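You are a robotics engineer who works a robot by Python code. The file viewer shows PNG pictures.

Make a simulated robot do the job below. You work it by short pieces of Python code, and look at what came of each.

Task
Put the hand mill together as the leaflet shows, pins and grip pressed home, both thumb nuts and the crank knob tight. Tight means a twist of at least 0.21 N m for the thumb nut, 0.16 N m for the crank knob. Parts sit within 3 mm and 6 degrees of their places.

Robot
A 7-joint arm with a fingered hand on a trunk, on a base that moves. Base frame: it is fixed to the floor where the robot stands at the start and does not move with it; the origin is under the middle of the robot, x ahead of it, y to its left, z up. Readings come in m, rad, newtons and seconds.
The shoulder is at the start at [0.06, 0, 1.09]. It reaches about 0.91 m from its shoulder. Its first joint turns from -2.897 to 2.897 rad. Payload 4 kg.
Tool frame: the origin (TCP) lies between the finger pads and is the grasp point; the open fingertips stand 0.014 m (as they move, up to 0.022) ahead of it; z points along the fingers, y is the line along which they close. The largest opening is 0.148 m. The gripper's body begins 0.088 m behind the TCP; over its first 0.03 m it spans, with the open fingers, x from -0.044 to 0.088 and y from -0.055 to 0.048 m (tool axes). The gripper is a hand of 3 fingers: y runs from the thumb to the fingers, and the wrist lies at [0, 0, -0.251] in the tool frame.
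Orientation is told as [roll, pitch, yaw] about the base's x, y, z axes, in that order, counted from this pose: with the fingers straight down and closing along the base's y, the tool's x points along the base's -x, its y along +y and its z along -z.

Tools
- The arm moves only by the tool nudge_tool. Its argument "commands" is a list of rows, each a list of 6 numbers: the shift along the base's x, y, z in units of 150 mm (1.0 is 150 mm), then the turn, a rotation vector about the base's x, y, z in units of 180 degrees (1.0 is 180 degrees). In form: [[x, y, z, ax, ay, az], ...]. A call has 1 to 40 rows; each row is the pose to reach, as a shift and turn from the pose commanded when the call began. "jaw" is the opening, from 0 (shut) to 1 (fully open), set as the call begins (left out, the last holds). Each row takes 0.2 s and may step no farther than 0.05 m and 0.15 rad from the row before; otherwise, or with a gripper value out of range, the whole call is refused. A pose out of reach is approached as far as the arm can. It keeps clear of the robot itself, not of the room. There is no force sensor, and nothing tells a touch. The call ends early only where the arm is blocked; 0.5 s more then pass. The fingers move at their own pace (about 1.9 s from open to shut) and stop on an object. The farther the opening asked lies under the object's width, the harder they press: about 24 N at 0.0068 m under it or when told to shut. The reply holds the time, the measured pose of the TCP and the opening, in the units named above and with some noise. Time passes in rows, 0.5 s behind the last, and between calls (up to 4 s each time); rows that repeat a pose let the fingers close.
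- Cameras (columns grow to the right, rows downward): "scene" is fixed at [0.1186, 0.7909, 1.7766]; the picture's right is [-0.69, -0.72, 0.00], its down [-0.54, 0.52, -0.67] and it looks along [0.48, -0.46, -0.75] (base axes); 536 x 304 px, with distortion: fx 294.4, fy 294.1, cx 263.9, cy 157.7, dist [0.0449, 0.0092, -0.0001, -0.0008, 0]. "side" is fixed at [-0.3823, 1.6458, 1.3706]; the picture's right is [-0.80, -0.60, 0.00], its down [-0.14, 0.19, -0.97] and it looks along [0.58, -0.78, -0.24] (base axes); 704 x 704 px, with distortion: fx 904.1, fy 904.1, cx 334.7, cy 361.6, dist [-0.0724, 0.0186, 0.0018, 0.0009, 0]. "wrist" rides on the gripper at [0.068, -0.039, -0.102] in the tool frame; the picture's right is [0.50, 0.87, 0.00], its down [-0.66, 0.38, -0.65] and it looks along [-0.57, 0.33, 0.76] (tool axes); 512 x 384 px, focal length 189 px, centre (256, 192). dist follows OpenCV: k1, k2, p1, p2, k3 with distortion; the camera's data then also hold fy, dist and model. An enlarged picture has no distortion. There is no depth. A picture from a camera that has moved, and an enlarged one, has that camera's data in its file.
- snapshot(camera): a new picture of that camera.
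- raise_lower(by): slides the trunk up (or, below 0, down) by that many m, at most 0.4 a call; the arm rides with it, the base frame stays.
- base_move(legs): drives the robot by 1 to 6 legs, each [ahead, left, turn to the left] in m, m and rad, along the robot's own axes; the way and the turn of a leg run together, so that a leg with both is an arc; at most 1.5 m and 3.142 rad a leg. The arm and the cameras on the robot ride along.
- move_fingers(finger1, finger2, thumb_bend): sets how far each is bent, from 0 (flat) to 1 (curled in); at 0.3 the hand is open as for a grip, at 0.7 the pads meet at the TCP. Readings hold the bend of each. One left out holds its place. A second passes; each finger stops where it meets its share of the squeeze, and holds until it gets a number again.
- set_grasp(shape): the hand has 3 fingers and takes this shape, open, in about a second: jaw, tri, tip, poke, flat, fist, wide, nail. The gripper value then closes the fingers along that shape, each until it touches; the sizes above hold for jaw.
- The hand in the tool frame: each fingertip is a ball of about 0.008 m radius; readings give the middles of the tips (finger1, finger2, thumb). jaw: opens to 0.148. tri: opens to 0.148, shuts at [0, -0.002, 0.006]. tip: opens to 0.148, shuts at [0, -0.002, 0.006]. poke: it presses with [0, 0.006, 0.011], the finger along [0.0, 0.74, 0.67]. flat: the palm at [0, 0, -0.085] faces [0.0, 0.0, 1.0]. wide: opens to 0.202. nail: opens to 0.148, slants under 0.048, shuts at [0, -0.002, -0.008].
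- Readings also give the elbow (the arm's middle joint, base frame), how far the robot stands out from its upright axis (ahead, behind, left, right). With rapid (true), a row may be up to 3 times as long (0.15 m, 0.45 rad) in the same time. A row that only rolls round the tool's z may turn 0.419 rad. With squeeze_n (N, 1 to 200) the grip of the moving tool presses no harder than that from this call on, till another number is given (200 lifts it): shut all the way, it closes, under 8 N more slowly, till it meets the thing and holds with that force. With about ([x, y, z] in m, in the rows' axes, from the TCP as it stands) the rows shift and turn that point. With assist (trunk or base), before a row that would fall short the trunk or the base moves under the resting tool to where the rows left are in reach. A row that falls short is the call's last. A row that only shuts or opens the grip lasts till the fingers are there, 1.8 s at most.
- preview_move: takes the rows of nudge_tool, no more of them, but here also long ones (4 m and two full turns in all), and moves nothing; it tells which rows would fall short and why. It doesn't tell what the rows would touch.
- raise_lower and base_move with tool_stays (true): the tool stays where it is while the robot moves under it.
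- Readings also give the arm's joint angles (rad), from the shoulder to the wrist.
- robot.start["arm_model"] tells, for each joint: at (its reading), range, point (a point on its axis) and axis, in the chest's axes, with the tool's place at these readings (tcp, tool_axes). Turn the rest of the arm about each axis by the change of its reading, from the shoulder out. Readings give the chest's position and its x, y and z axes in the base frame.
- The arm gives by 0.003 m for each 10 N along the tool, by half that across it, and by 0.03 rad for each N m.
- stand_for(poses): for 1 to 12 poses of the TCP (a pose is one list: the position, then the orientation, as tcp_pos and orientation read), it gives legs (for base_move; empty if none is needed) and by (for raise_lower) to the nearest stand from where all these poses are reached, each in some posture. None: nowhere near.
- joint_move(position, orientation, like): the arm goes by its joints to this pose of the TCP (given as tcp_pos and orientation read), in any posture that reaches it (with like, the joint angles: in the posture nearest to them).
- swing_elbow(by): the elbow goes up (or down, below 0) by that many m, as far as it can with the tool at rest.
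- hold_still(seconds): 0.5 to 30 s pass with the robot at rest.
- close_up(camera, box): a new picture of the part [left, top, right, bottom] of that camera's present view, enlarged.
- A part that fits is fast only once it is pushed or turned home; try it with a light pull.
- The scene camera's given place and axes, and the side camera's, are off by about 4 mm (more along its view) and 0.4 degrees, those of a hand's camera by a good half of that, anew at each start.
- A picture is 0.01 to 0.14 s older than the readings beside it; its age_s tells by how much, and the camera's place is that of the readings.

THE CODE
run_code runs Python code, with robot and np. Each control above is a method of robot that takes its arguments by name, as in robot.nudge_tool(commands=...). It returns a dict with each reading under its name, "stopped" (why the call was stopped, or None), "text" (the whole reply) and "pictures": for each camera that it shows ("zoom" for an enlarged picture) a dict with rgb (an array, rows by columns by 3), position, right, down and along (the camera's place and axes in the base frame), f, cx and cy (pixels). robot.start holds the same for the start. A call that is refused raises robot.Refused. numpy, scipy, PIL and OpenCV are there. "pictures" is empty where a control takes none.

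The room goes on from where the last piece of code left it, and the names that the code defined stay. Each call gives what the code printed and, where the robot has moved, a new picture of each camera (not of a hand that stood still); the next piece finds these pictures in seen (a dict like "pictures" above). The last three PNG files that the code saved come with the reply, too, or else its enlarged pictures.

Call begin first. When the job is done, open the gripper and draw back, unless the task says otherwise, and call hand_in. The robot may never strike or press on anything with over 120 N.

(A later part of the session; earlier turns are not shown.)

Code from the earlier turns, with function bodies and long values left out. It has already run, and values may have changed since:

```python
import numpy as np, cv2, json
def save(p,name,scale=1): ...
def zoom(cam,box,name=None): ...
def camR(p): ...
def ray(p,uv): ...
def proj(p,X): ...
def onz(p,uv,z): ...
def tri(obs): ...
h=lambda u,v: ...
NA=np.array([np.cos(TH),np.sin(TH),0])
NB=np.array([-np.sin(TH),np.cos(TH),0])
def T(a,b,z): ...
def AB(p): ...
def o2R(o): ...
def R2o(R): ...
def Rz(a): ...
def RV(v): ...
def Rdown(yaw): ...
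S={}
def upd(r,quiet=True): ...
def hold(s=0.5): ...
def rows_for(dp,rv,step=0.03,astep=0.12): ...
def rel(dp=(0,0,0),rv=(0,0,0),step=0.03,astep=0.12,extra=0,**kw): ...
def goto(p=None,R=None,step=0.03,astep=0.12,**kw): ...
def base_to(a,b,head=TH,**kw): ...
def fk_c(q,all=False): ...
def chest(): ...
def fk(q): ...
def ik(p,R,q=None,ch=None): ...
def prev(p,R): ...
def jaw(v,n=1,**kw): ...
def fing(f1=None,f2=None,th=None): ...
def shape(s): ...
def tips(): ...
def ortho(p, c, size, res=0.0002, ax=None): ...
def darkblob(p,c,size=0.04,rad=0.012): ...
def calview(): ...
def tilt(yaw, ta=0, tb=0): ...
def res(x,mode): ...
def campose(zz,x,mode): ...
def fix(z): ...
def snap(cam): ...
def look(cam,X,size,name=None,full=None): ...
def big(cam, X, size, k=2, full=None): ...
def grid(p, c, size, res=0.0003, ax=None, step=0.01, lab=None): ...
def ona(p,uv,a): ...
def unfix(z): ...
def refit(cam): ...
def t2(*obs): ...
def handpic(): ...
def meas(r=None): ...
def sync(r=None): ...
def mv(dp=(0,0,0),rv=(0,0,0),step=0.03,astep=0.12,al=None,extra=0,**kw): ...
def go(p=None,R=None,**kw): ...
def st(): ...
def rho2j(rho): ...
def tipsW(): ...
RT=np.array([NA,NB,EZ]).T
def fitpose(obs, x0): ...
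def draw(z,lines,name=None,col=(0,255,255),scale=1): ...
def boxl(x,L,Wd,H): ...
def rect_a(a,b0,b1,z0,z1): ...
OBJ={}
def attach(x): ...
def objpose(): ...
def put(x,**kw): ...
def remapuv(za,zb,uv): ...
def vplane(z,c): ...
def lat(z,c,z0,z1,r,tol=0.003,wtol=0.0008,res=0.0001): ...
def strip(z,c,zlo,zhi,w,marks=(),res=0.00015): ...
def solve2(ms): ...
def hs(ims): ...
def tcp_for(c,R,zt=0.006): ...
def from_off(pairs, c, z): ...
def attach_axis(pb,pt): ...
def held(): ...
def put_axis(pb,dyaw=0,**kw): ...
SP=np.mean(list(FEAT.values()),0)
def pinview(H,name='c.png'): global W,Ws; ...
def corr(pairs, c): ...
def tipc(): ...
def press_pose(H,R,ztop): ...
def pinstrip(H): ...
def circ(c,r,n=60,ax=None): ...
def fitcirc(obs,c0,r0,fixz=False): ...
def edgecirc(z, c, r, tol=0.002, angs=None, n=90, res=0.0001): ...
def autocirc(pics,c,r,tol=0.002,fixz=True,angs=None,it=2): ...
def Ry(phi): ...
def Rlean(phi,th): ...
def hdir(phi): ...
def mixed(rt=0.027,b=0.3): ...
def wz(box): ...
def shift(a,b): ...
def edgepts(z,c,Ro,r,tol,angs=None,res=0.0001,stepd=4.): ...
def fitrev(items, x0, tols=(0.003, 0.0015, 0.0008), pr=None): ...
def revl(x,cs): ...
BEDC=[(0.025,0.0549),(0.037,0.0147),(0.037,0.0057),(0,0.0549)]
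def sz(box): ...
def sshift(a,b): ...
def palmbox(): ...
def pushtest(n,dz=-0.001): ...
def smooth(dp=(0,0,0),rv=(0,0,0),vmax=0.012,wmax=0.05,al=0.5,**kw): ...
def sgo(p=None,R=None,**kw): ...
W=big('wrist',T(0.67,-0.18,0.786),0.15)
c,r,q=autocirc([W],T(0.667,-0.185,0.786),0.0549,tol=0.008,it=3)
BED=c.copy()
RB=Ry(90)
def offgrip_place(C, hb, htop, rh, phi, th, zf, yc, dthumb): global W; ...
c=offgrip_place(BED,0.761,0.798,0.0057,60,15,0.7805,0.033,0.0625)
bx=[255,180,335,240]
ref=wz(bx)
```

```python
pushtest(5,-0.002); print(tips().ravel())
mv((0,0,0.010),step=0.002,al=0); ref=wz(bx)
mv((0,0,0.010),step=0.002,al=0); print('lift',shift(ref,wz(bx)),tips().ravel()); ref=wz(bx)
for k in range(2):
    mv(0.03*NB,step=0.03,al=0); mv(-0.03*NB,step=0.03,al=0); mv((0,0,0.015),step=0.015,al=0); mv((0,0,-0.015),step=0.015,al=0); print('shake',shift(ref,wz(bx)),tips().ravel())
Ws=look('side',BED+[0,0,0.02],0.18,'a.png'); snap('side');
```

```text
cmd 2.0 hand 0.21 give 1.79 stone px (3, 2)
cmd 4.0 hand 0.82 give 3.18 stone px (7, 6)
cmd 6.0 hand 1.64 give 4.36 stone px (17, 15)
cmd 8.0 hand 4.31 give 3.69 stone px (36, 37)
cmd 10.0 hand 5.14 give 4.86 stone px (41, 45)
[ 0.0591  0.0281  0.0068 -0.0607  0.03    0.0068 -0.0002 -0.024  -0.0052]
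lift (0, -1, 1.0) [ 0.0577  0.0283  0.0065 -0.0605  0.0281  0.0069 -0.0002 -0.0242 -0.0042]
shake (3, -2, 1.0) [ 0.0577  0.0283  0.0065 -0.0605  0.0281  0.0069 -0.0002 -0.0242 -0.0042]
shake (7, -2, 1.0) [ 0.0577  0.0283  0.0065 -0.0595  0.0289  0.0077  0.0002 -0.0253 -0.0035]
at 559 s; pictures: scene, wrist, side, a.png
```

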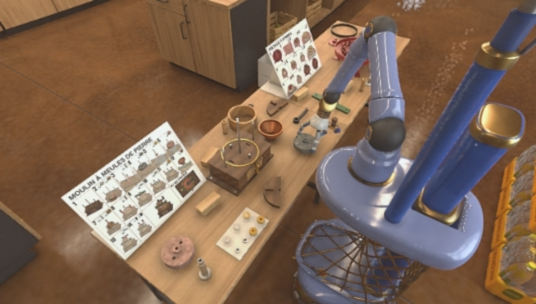

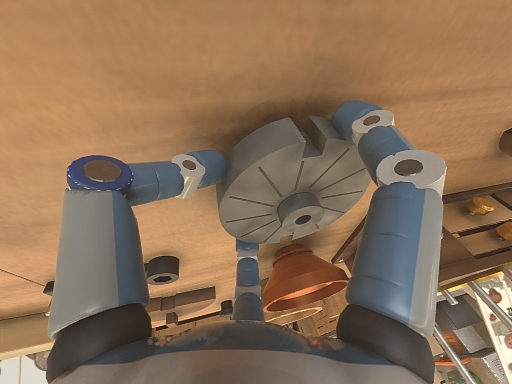

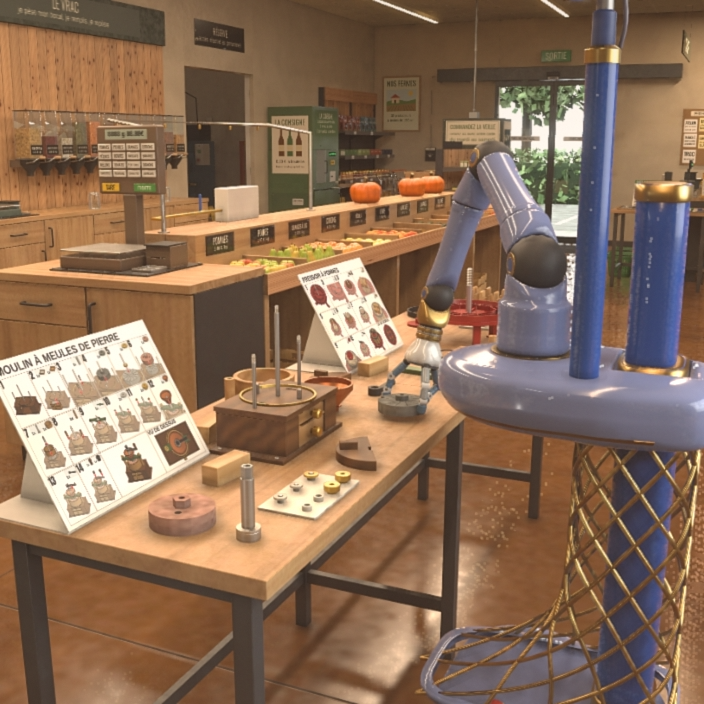

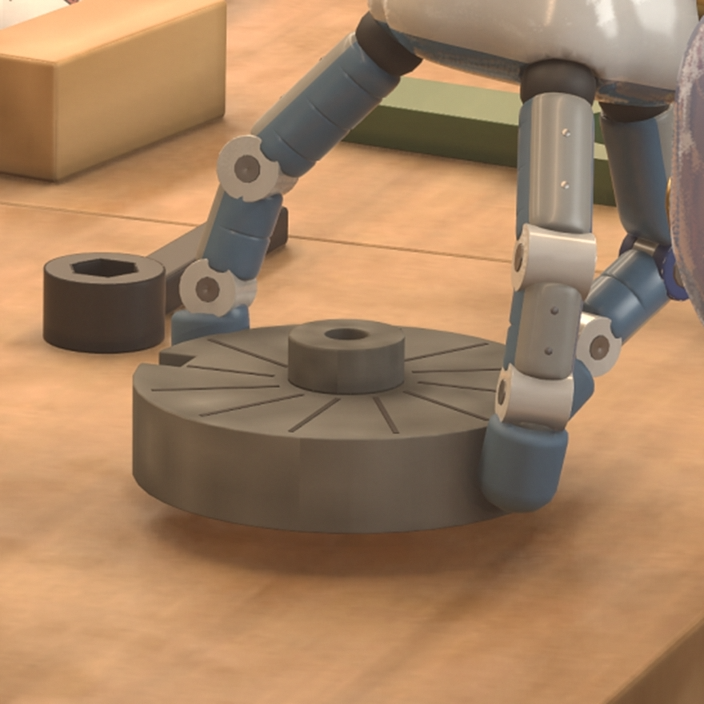

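```python
mv((0,0,-0.0095),step=0.002,al=0); st()
def release_mixed():
    fing(0.3,0.3); fing(0.3,0.3); 
release_mixed(); print(tips().ravel()); mv(-0.004*hdir(60),al=0); mv((0,0,0.07),step=0.012); mixed(0.029)
W=look('wrist',BED,0.15); c,r,q=autocirc([W],BED,0.0549,tol=0.008,it=3); print(AB(c),r,q); BED=c.copy()
c=offgrip_place(BED,0.761,0.798,0.0057,60,17,0.7815,0.030,0.0620)
ref=wz(bx)
fing(0.34,0.34); print(tips().ravel())
jaw(rho2j(0.022),squeeze_n=200); print(S['shape'],tips().ravel()); hold(1); print(tips().ravel(),shift(ref,wz(bx)))
Ws=look('side',BED+[0,0,0.02],0.18,'a.png');
pushtest(3,-0.002); print(tips().ravel()); mv((0,0,0.006),step=0.002,al=0)
```

```text
t 560.1 ab [ 0.6494 -0.2122  0.7748] err [-0.2  0.6 -1. ] [ 0.  0. -0.] yaw -0.525 w 0.0945 q [1.037, 0.92, 0.318, 2.093, -0.005, 0.232, -1.852]
[ 0.0706  0.0412  0.006  -0.0721  0.0408  0.0054 -0.0005 -0.0255 -0.0039]
[ 0.0716  0.04    0.0068 -0.0701  0.0412  0.0055 -0.0003 -0.028  -0.0076]
[ 0.6666 -0.1802  0.786 ] 0.05490019051947333 0.8021978021978022
t 574.6 ab [ 0.6487 -0.2116  0.7779] err [-0.1 -0.7 -0.5] [-5.  2. -0.] yaw -0.524 w 0.0848 q [1.091, 0.925, 0.358, 2.094, -0.024, 0.244, -1.859]
[ 0.6663 -0.182   0.798 ] 0.0056 1.0 tool [-0.0004  0.034   0.0065] d [-0.0009  0.0014 -0.0021]
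[ 0.6678 -0.1812  0.798 ] 0.0057 1.0 tool [-0.0002  0.0336  0.005 ] d [-0.0006  0.0017 -0.0008]
[ 0.0648  0.0371  0.0062 -0.0659  0.0375  0.0067  0.0002 -0.0289 -0.0083]
nail [ 0.0589  0.0321  0.0063 -0.0599  0.0319  0.0054  0.     -0.0276 -0.0039]
[ 0.0598  0.0318  0.0062 -0.0599  0.0319  0.0054  0.     -0.0272 -0.0035] (-9, -6, 1.0)
cmd 2.0 hand 0.62 give 1.38 stone px (5, 4)
cmd 4.0 hand 1.03 give 2.97 stone px (10, 7)
cmd 6.0 hand 1.64 give 4.36 stone px (15, 12)
[ 0.0598  0.0318  0.0062 -0.0593  0.0323  0.0061 -0.0003 -0.0262 -0.0054]
at 581 s; pictures: scene, wrist, side, a.png
```

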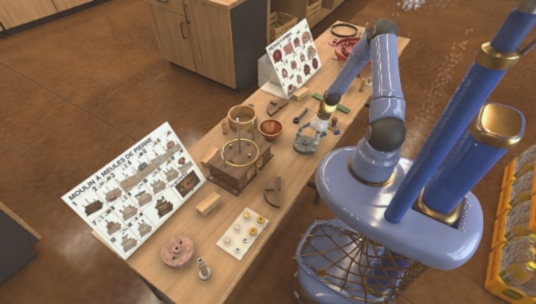

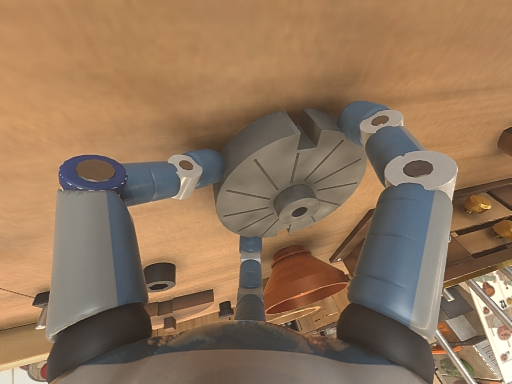

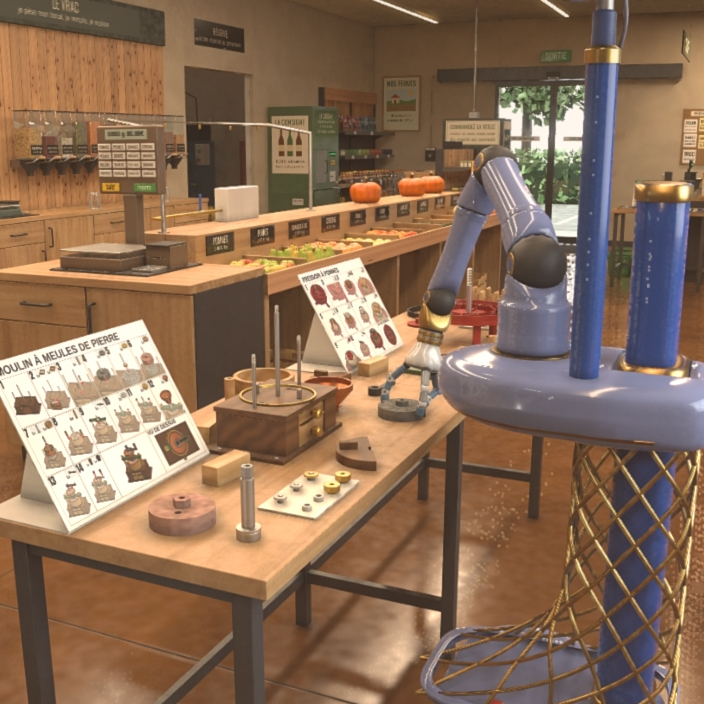

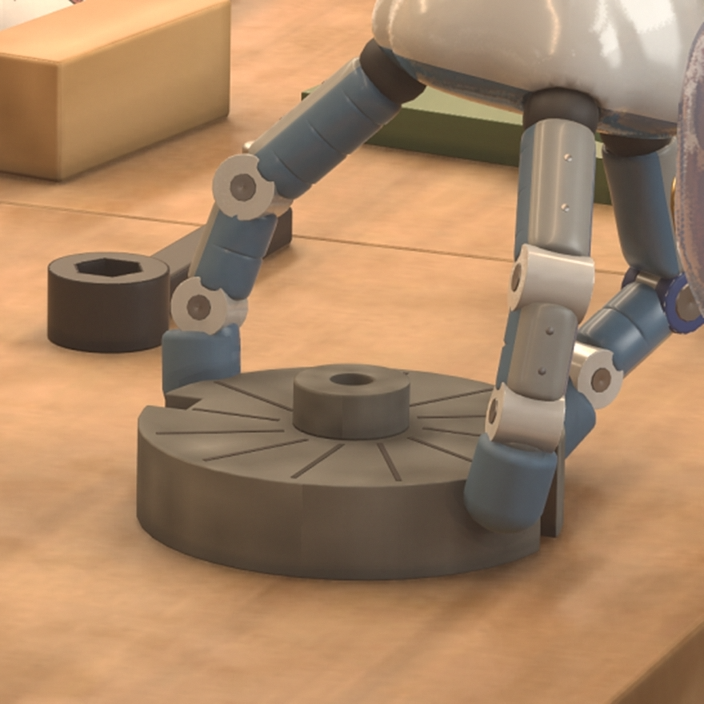

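```python
ref=wz(bx)
mv((0,0,0.010),step=0.002,al=0); print('lift',shift(ref,wz(bx)),tips().ravel()); ref=wz(bx)
for k in range(2):
    mv(0.03*NB,step=0.03,al=0); mv(-0.03*NB,step=0.03,al=0); mv((0,0,0.015),step=0.015,al=0); mv((0,0,-0.015),step=0.015,al=0); print('shake',shift(ref,wz(bx)),tips().ravel())
hold(5); print('wait',shift(ref,wz(bx))); sync()
def fitbed(x0,tols=(0.004,0.003,0.0015,0.0008),side=True):
    global W,Ws
    c=RT@np.array(x0[:3])+[0,0,0.022]
    W=big('wrist',c,0.145); it=[(W,0.025,0.0549,None),(W,0.037,0.0147,None),(W,0.037,0.0057,None)]
    if side:
        Ws=look('side',c,0.14); it+=[(Ws,0.025,0.0549,[(20,130)]),(Ws,0,0.0549,[(50,130)]),(Ws,0.037,0.0057,None)]
    return fitrev(it,x0,tols=tols)
x=fitbed([AB(BED)[0],AB(BED)[1],0.769,0,0],side=False)
draw(W,revl(x,BEDC),'a.png')
Ro=RT@RV([x[3],x[4],0]); print('axis in tool',W['mR'].T@(RT@x[:3]+Ro[:,2]*0.017-W['mp']),W['mR'].T@Ro[:,2], 'tips above bottom',(W['mp']+tips()@W['mR'].T-RT@x[:3])@Ro[:,2])
```

```text
lift (4, 0, 0.97) [ 0.06    0.0314  0.0059 -0.0607  0.0318  0.0058 -0.0002 -0.025  -0.006 ]
shake (2, 2, 0.98) [ 0.0591  0.0305  0.0064 -0.0607  0.0318  0.0059 -0.0005 -0.0256 -0.0059]
shake (6, 1, 0.97) [ 0.0591  0.0308  0.0067 -0.0607  0.0318  0.0059  0.0001 -0.0238 -0.0077]
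wait (8, 3, 0.97)
fit [ 0.6638 -0.1811  0.7694] tilt deg [ 0.59 -0.43] inl [(90, 0.69), (90, 0.6), (90, 0.51)]
axis in tool [0.0023 0.0297 0.011 ] [ 0.0027  0.2794 -0.9602] tips above bottom [0.0211 0.0224 0.02  ]
at 593 s; pictures: scene, wrist, side, a.png
```

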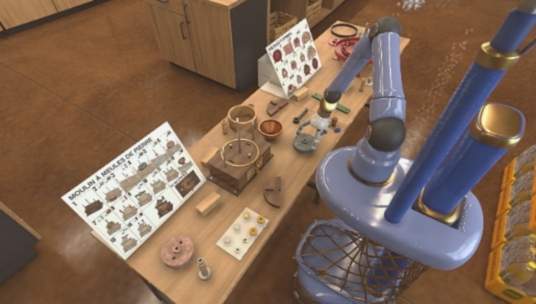

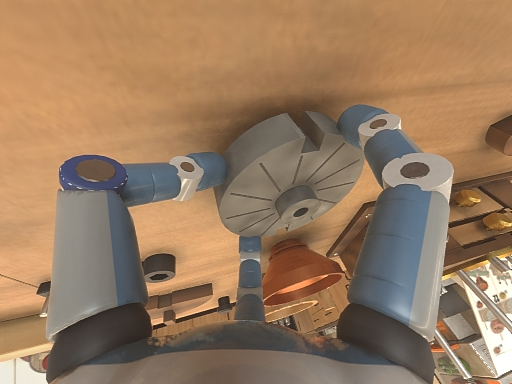

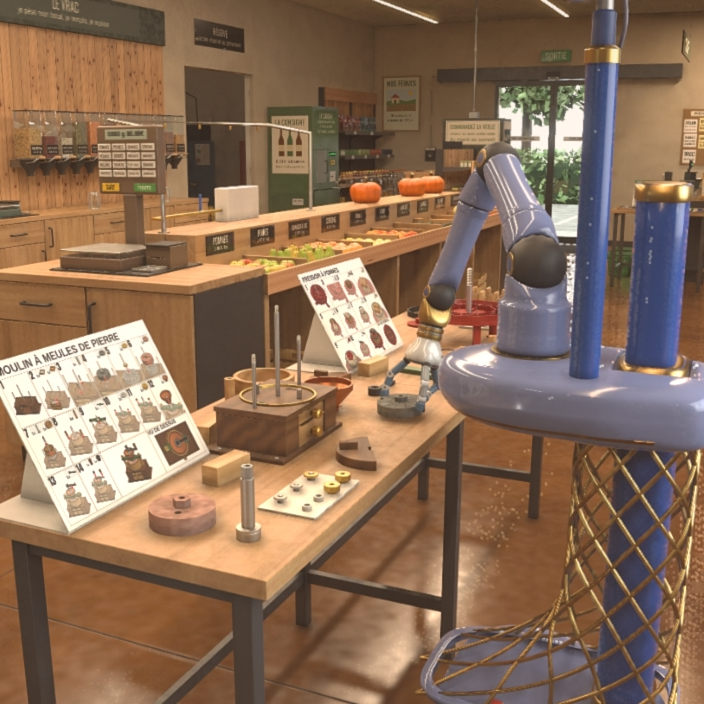

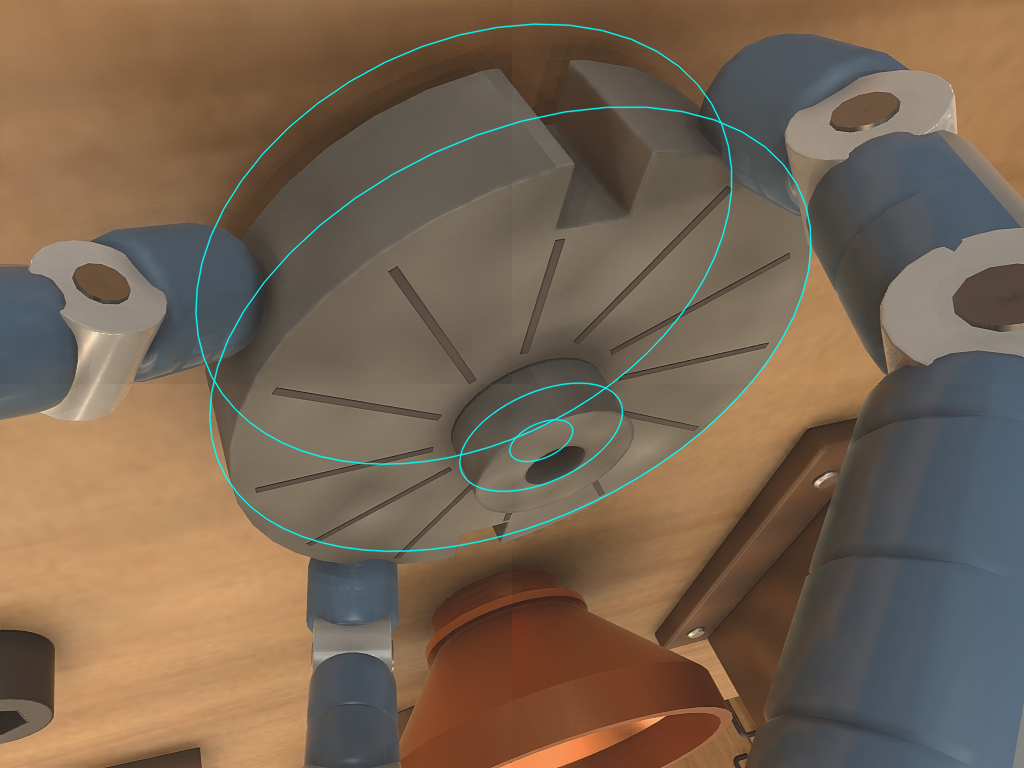

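```python
x6=fitpose([(W,(555,465),(0,0,0.037)),(W,(557,229),(-0.044,-0.0059,0.025)),(W,(628,217),(-0.044,0.0059,0.025)),(W,(573,165),(-0.0546,-0.0059,0.025)),(W,(652,153),(-0.0546,0.0059,0.025)),(W,(499,69),(-0.0546,-0.0059,0)),(W,(571,61),(-0.0546,0.0059,0)),(W,(458,532),(0.044,-0.0059,0.025)),(W,(455,557),(0.0546,-0.0059,0.025))],[0.666,-0.181,0.77,0,0,0])
hold(10); print('wait',shift(ref,wz(bx)),tips().ravel())
x=fitbed(x6[:5],tols=(0.002,0.0012,0.0008),side=False)
Ws=look('side',RT@x[:3]+[0,0,0.02],0.14)
draw(W,revl(x,BEDC),'a.png'); draw(Ws,revl(x,BEDC),'b.png')
def report(x,hc=0.017):
    Ro=RT@RV([x[3],x[4],0]); p=W['mR'].T@(RT@x[:3]+Ro[:,2]*hc-W['mp']); u=W['mR'].T@Ro[:,2]
    print('axis in tool',p,u,'at palm y',(p+u*(-0.088-p[2])/u[2]).round(4),'tips above bottom',(W['mp']+tips()@W['mR'].T-RT@x[:3])@Ro[:,2])
report(x)
```

```text
pose [ 0.6681 -0.1804  0.7711] deg [-2.71  1.72 -1.84] res [-0.3 -0.2 -0.3  0.   0.   0.1  0.3 -0.1  0.2  0.1  0.  -0.1 -0.2  0.1  0.6  0.5 -0.3 -0.3]
wait (8, 3, 0.97) [ 0.0596  0.0322  0.0069 -0.0607  0.0318  0.0059 -0.0005 -0.0244 -0.0051]
fit [ 0.6666 -0.181   0.7722] tilt deg [-3.08  1.98] inl [(90, 0.78), (90, 0.89), (90, 1.0)]
axis in tool [-0.0001  0.033   0.0092] [-0.002  0.352 -0.936] at palm y [-0.0003  0.0696 -0.088 ] tips above bottom [0.0187 0.0198 0.0102]
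at 603 s; pictures: scene, wrist, side, a.png, b.png
```

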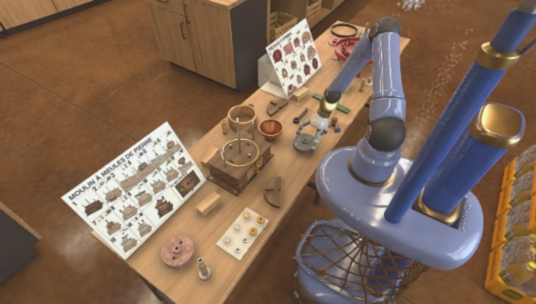

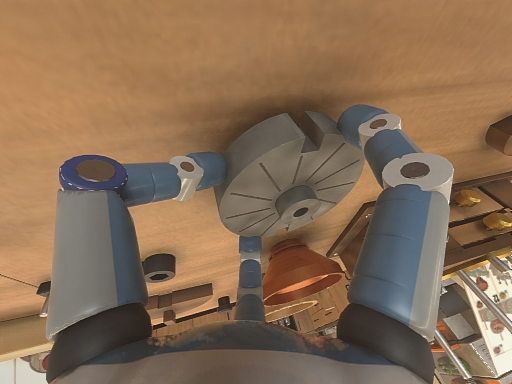

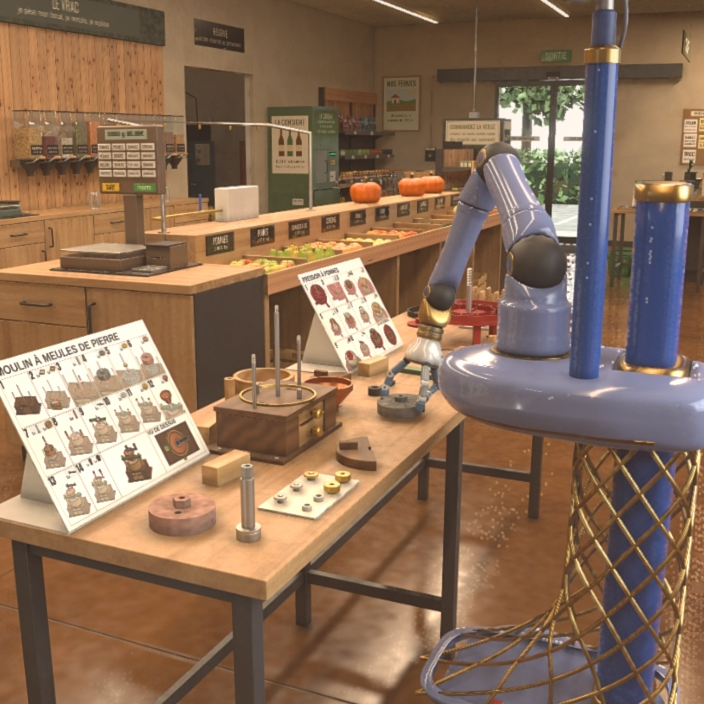

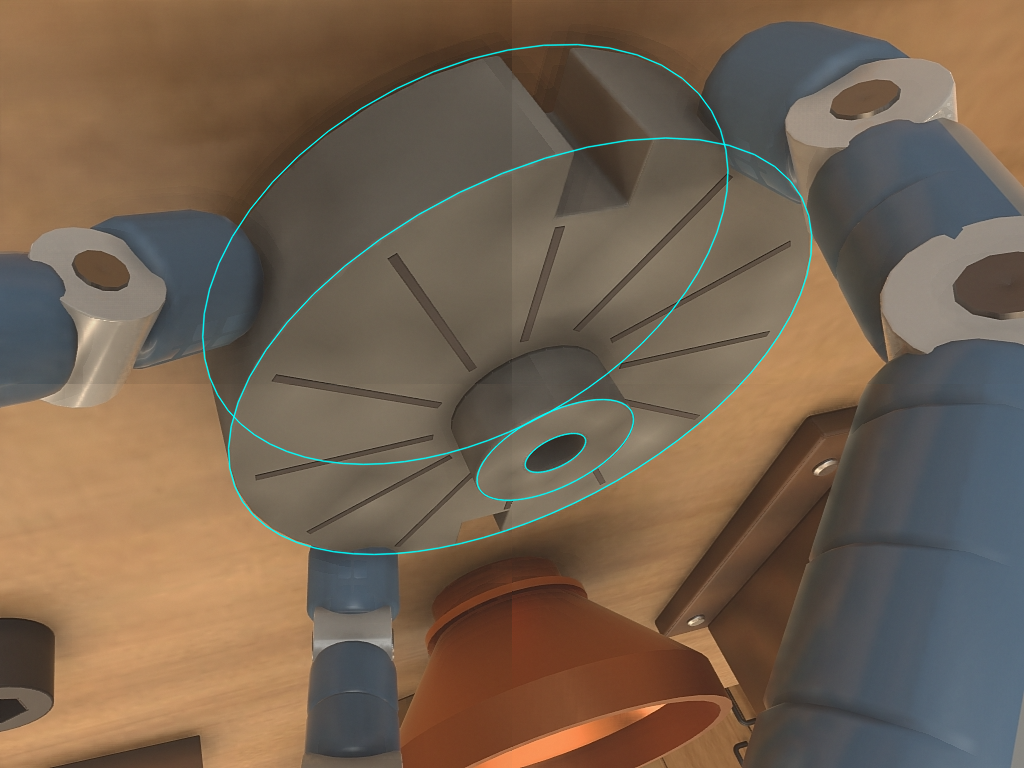

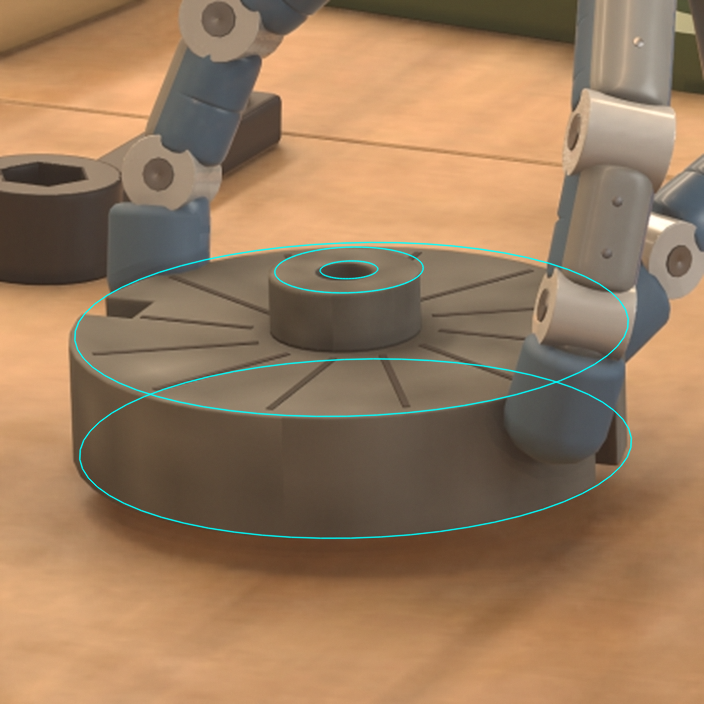

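```python
def attachW(x):
    Ro=RT@RV([x[3],x[4],0])@Rz(x[5]); po=RT@x[:3]
    OBJ['R']=W['mR'].T@Ro; OBJ['p']=W['mR'].T@(po-W['mp'])
def sput(x,**kw):
    x=np.array(x,float); R=RT@RV(x[3:])@OBJ['R'].T; p=RT@x[:3]-R@OBJ['p']; return sgo(p,R,**kw)
def guarded(ws,lim=9,**kw):
    for w in ws:
        r=sput(w,**kw); s_=shift(ref,wz(bx)); print(np.round(w[:3],4),'shift',s_,'err',S['err'].round(1),tips().ravel())
        if max(abs(s_[0]),abs(s_[1]))>lim or s_[2]<0.75 or r['stopped']: print('HALT'); return False
    return True
attachW(np.r_[x,np.radians(-1.84)]); ref=wz(bx)
sa,sb=AB(SP)[:2]
ok=guarded([[0.667,-0.181,0.778,0,0,0],[0.667,-0.181,0.80,0,0,0],[0.675,-0.16,0.85,0,0,0],[0.70,-0.11,0.93,0,0,0],[0.73,-0.03,1.02,0,0,0],[0.76,0.02,1.06,0,0,0],[sa,sb,1.06,0,0,0]],vmax=0.008)
st()
```

```text
[ 0.667 -0.181  0.778] shift (0, 0, 1.0) err [ 0.7 -0.8 -0.6] [ 0.0596  0.0322  0.0069 -0.0607  0.0318  0.0059 -0.0003 -0.0249 -0.0072]
[ 0.667 -0.181  0.8  ] shift (-41, -97, 0.31) err [-1.  -0.3 -1.3] [ 0.0257  0.0148 -0.0042 -0.0262  0.014  -0.005  -0.0003 -0.028  -0.0072]
HALT
t 606.1 ab [ 0.6499 -0.2115  0.8126] err [-1.  -0.3 -1.3] [-1. -2. -2.] yaw -0.489 w 0.0554 q [1.196, 0.871, 0.447, 2.098, -0.002, 0.354, -1.936]
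at 606 s; pictures: scene, wrist, side, 1399_zoom.png, 1402_zoom.png, 1405_zoom.png
```

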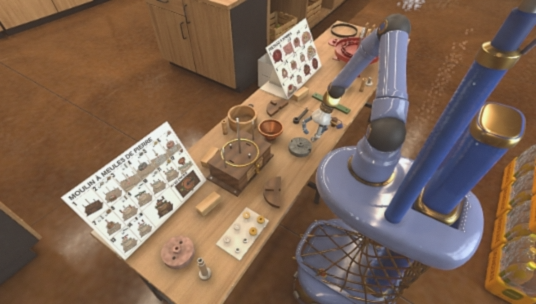

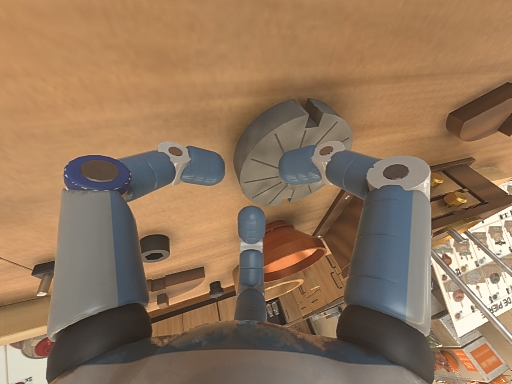

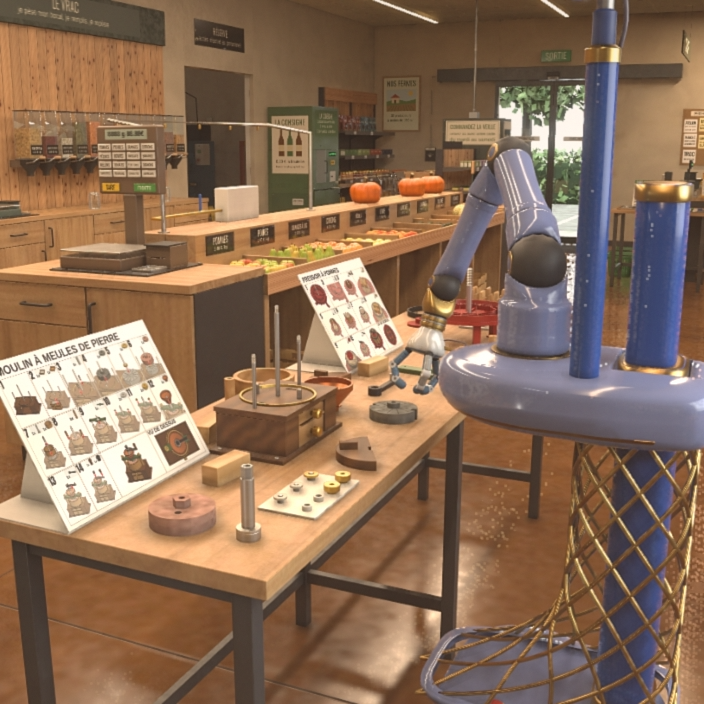

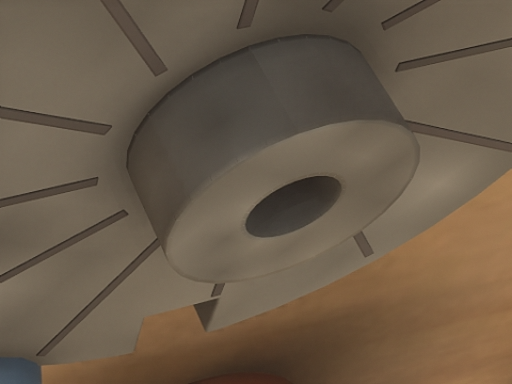

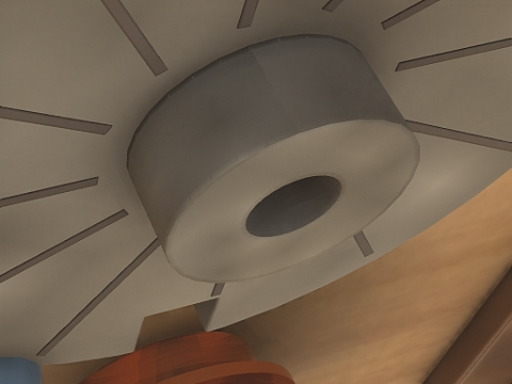

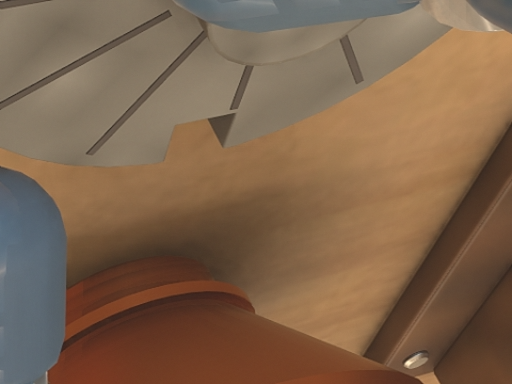

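```python
mv((0,0,0.04),step=0.012); shape('jaw'); go(T(0.66,-0.18,0.87),Ry(60))
W=big('wrist',T(0.68,-0.16,0.786),0.17); save(grid(W,T(0.68,-0.16,0.786),0.15,0.00025),'a.png')
```

```text
at 610 s; pictures: scene, wrist, side, a.png
```

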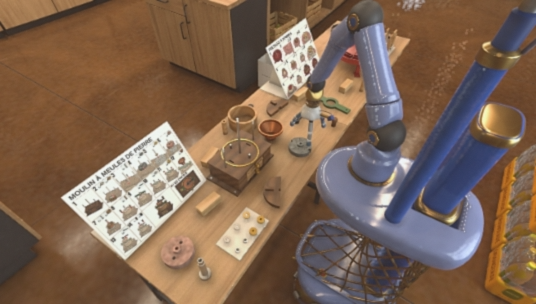

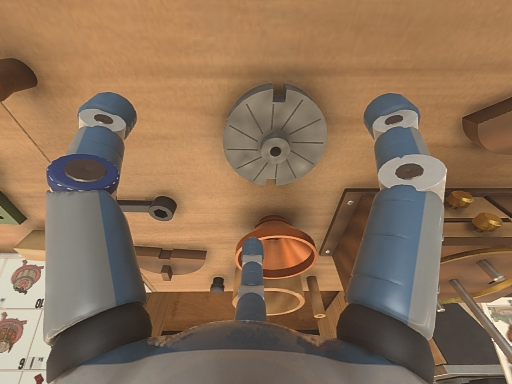

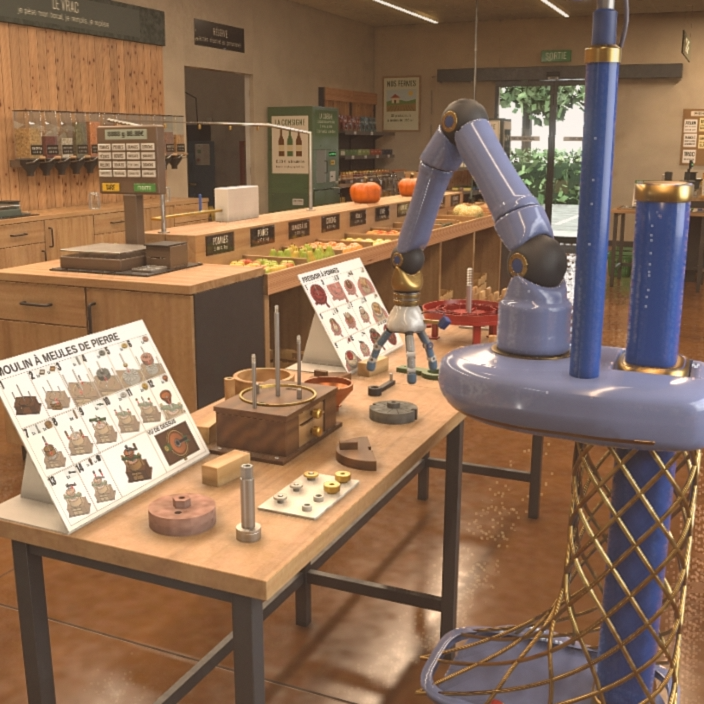

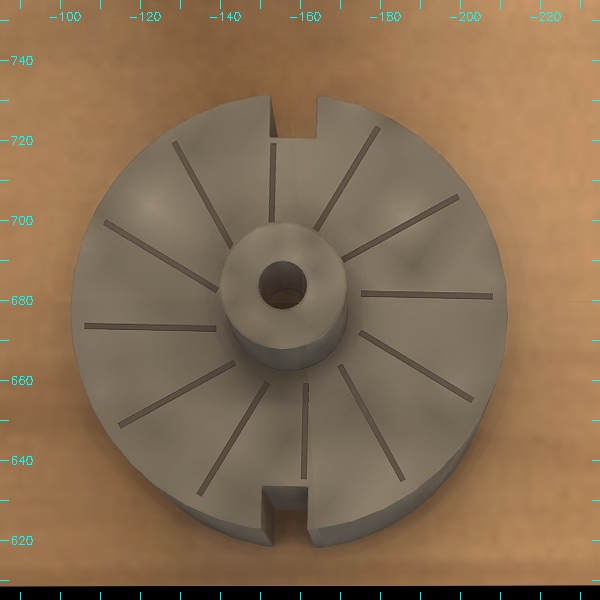

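```python
BED,r,q=autocirc([W],T(0.677,-0.157,0.786),0.0549,tol=0.003,it=2); print(AB(BED),r,q)
mixed(0.026)
c=offgrip_place(BED,0.761,0.798,0.0057,88.7,16,0.7800,0.035,0.0615)
fing(0.35,0.35); print(tips().ravel())
ref=wz(bx)
jaw(0,squeeze_n=200); print(S['shape'],tips().ravel()); hold(1); print(tips().ravel(),shift(ref,wz(bx)))
pushtest(3,-0.002); print(tips().ravel()); mv((0,0,0.006),step=0.002,al=0)
Ws=look('side',BED+[0,0,0.02],0.18,'a.png'); W=big('wrist',BED,0.15); save(W,'b.png')
```

```text
[ 0.677  -0.1573  0.786 ] 0.05458789948768481 0.9340659340659341
[ 0.0711  0.0411  0.0059 -0.0704  0.0405  0.0066  0.0004 -0.0252 -0.0087]
t 621.2 ab [ 0.677  -0.1965  0.7757] err [ 0.9  1.1 -0.4] [-0. -3. -1.] yaw -0.024 w 0.0837 q [0.976, 0.983, 0.38, 1.932, -0.225, 0.452, -2.042]
[ 0.679  -0.1556  0.798 ] 0.0057 1.0 tool [-0.001   0.0405  0.0071] d [-0.0014  0.0067 -0.0009]
[ 0.6776 -0.157   0.798 ] 0.0057 1.0 tool [0.0014 0.0344 0.0036] d [ 0.0011 -0.0002  0.0008]
[ 0.0645  0.0367  0.0068 -0.0633  0.0375  0.006   0.0001 -0.0261 -0.0081]
nail [ 0.0569  0.0305  0.0074 -0.0524  0.0303  0.0056  0.0003 -0.0278 -0.0032]
[ 0.0569  0.0305  0.0074 -0.0524  0.0303  0.0056  0.0003 -0.0278 -0.0032] (-21, -12, 0.99)
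cmd 2.0 hand 0.21 give 1.79 stone px (1, 1)
cmd 4.0 hand 0.62 give 3.38 stone px (5, 6)
cmd 6.0 hand 0.62 give 5.38 stone px (6, 6)
[ 0.0569  0.0305  0.0074 -0.0524  0.0303  0.0056  0.0002 -0.0285 -0.0036]
at 629 s; pictures: scene, wrist, side, a.png, b.png
```

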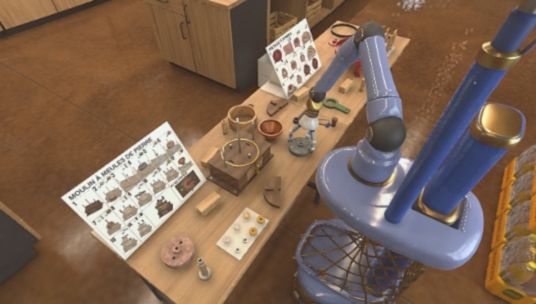

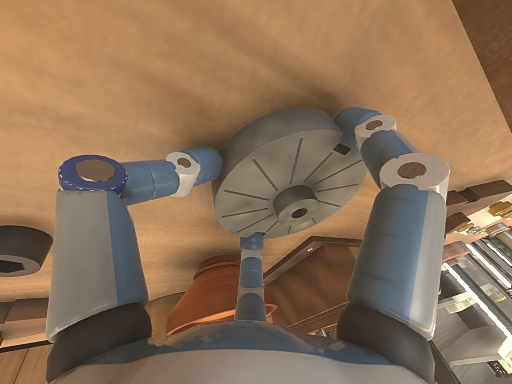

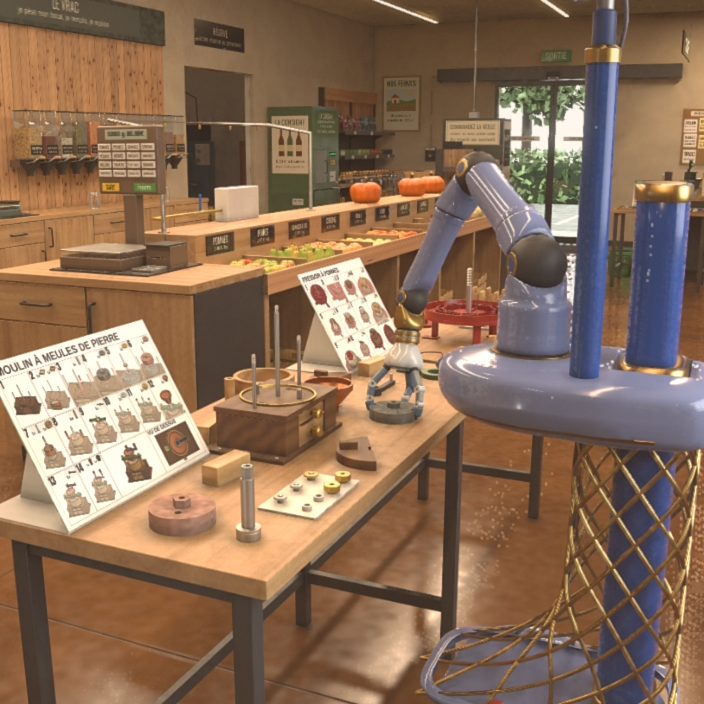

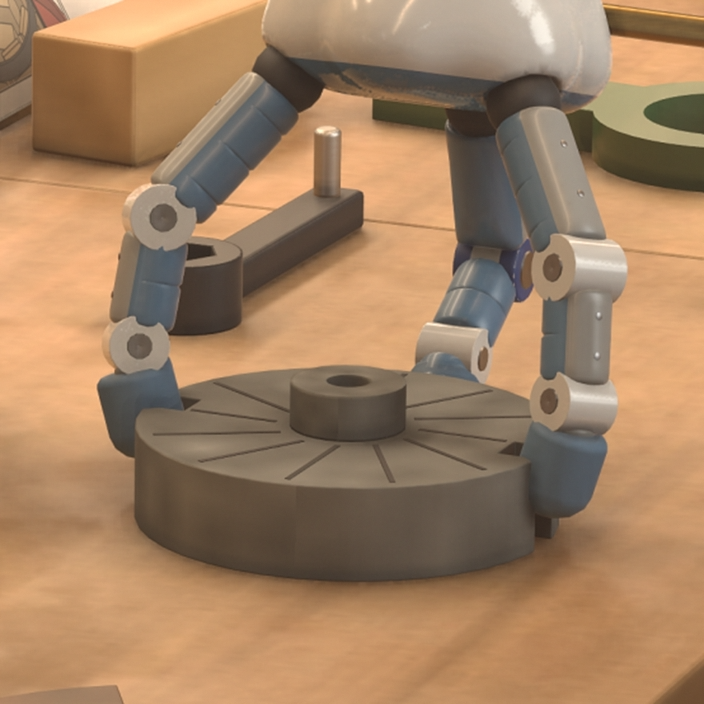

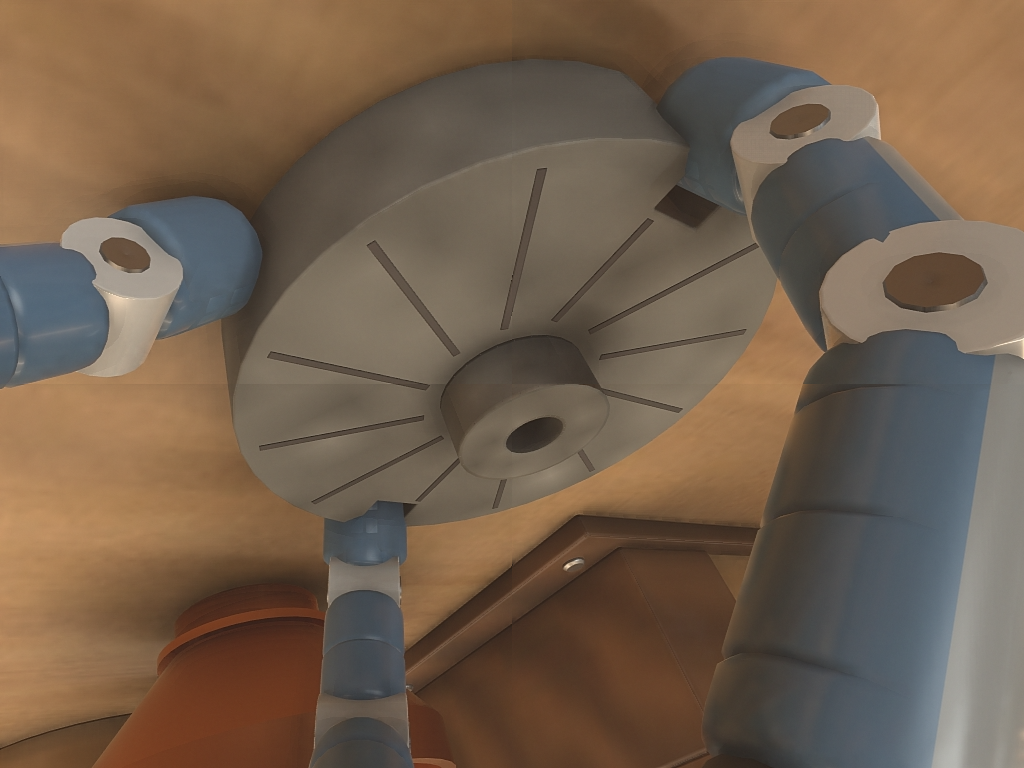

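```python
ref=wz(bx)
mv((0,0,0.010),step=0.002,al=0); print('lift',shift(ref,wz(bx)),tips().ravel()); ref=wz(bx)
for k in range(3):
    mv(0.03*NB,step=0.03,al=0); mv(-0.03*NB,step=0.03,al=0); mv(-0.03*NA,step=0.03,al=0); mv(0.03*NA,step=0.03,al=0); mv((0,0,0.015),step=0.015,al=0); mv((0,0,-0.015),step=0.015,al=0)
    smooth((0,0,0.015),vmax=0.008,al=0); smooth((0,0,-0.015),vmax=0.008,al=0)
    print('shake',shift(ref,wz(bx)),tips().ravel())
hold(10); print('wait',shift(ref,wz(bx))); sync()
x=fitbed([AB(BED)[0],AB(BED)[1],0.7695,0,0],tols=(0.005,0.004,0.003,0.0015,0.0008),side=False); report(x)
draw(W,revl(x,BEDC),'a.png');
```

```text
lift (-17, -13, 0.98) [ 0.0559  0.0286  0.0075 -0.0523  0.0279  0.0072 -0.0005 -0.0308 -0.0023]
shake (-3, -3, 1.0) [ 0.0547  0.0279  0.0077 -0.0523  0.0279  0.0072  0.     -0.0302 -0.0027]
shake (-9, -6, 0.99) [ 0.0547  0.0272  0.0075 -0.0537  0.0265  0.0068  0.0003 -0.031  -0.003 ]
shake (-18, -11, 0.99) [ 0.0547  0.0272  0.0075 -0.0533  0.0259  0.0065 -0.0001 -0.0322 -0.0033]
wait (-24, -15, 0.99)
fit [ 0.6668 -0.1705  0.7774] tilt deg [-4.29  3.35] inl [(90, 0.62), (90, 0.7), (90, 0.69)]
axis in tool [ 0.0111  0.0228 -0.0042] [-0.0525  0.3436 -0.9376] at palm y [ 0.0064  0.0535 -0.088 ] tips above bottom [ 0.004   0.0102 -0.0036]
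at 658 s; pictures: scene, wrist, side, a.png
```

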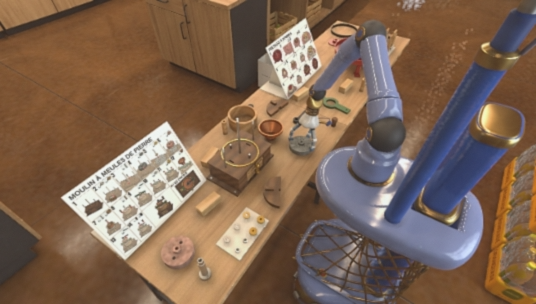

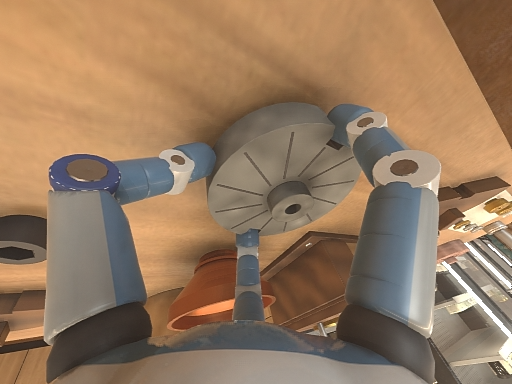

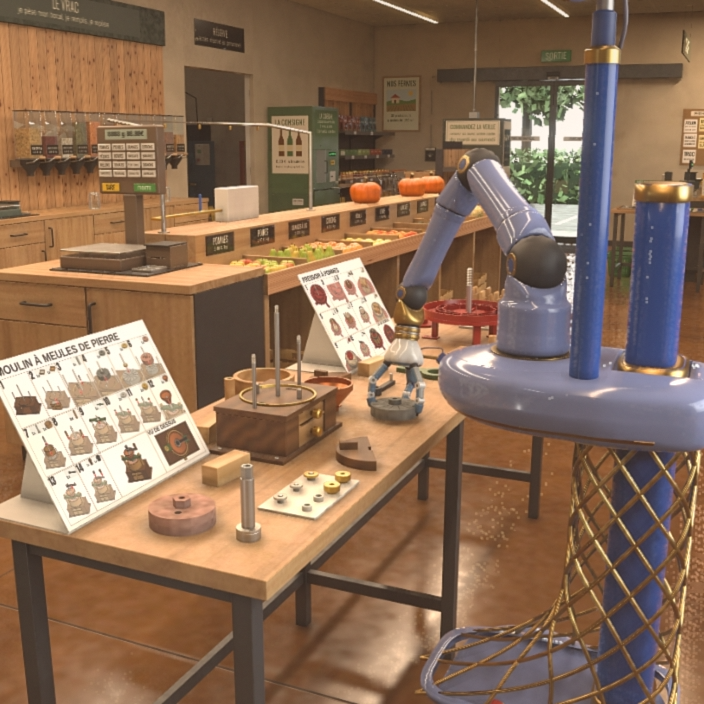

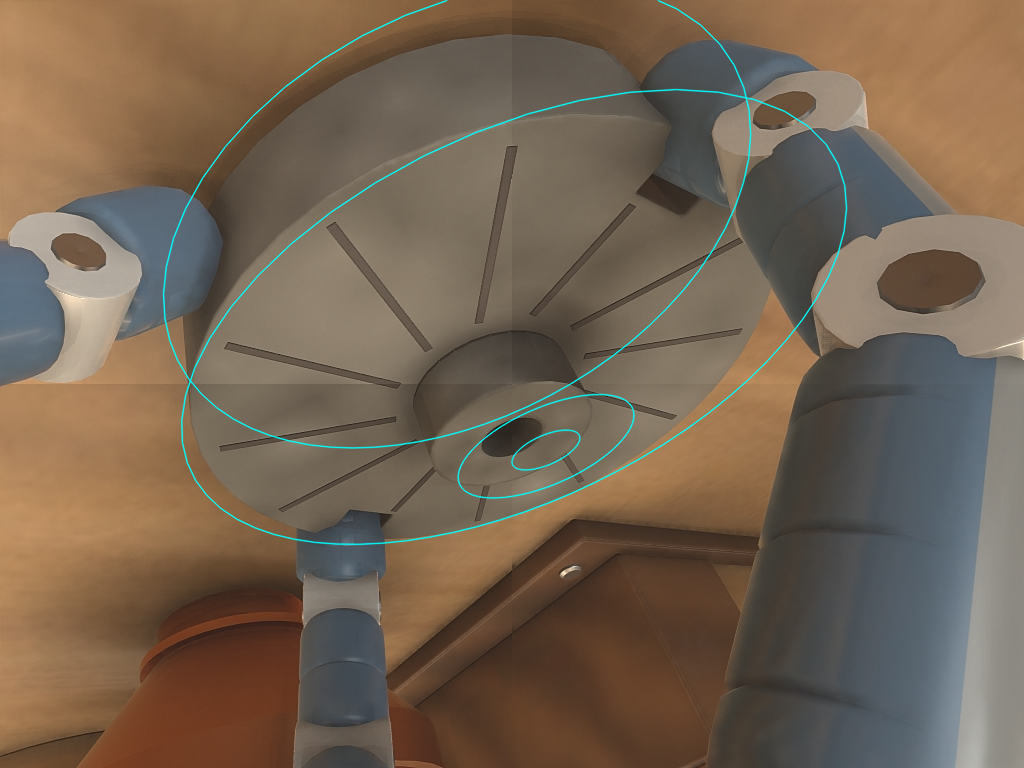

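```python
x6=fitpose([(W,(511,437),(0,0,0.037)),(W,(637,192),(-0.044,-0.0059,0.025)),(W,(685,215),(-0.044,0.0059,0.025)),(W,(670,121),(-0.0546,-0.0059,0.025)),(W,(349,510),(0.044,-0.0059,0.025)),(W,(392,514),(0.044,0.0059,0.025)),(W,(603,48),(-0.0546,-0.0059,0.0))],[0.677,-0.16,0.77,0,0,0])
x=fitrev([(W,0.025,0.0549,None),(W,0.037,0.0147,None),(W,0.037,0.0057,None)],x6[:5],tols=(0.0015,0.001,0.0008)); report(x)
for k in range(4):
    hold(10); print('wait',shift(ref,wz(bx)),tips().ravel())
x=fitbed(x,tols=(0.003,0.002,0.001,0.0008),side=False); report(x)
draw(W,revl(x,BEDC),'a.png');
```

```text
pose [ 0.6769 -0.1641  0.7676] deg [ 0.3   0.65 -0.33] res [-0.4  0.  -1.1 -0.5 -0.9 -0.5  1.8  0.8  0.   0.1  0.4  0.2  0.2 -0.1]
fit [ 0.677  -0.1633  0.7675] tilt deg [0.32 0.58] inl [(90, 0.74), (90, 0.86), (90, 1.0)]
axis in tool [0.0018 0.026  0.007 ] [-0.0063  0.2663 -0.9639] at palm y [ 0.0012  0.0522 -0.088 ] tips above bottom [0.0153 0.0165 0.0099]
wait (-26, -20, 0.98) [ 0.0544  0.0247  0.0073 -0.0533  0.0252  0.0076  0.0004 -0.0323 -0.0015]
wait (-30, -22, 0.98) [ 0.0544  0.0247  0.0073 -0.0521  0.024   0.0074  0.0004 -0.0323 -0.0015]
wait (-31, -22, 0.98) [ 0.0544  0.0247  0.0073 -0.0528  0.0241  0.0067  0.0004 -0.0323 -0.0015]
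wait (-32, -22, 0.98) [ 0.0544  0.0247  0.0073 -0.0528  0.0241  0.0067  0.0004 -0.0323 -0.0015]
fit [ 0.6767 -0.1642  0.767 ] tilt deg [0.44 0.69] inl [(90, 0.79), (90, 0.82), (90, 1.0)]
axis in tool [0.002  0.0249 0.0072] [-0.0082  0.2645 -0.9643] at palm y [ 0.0012  0.0511 -0.088 ] tips above bottom [0.0164 0.0177 0.0103]
at 698 s; pictures: scene, wrist, side, a.png
```

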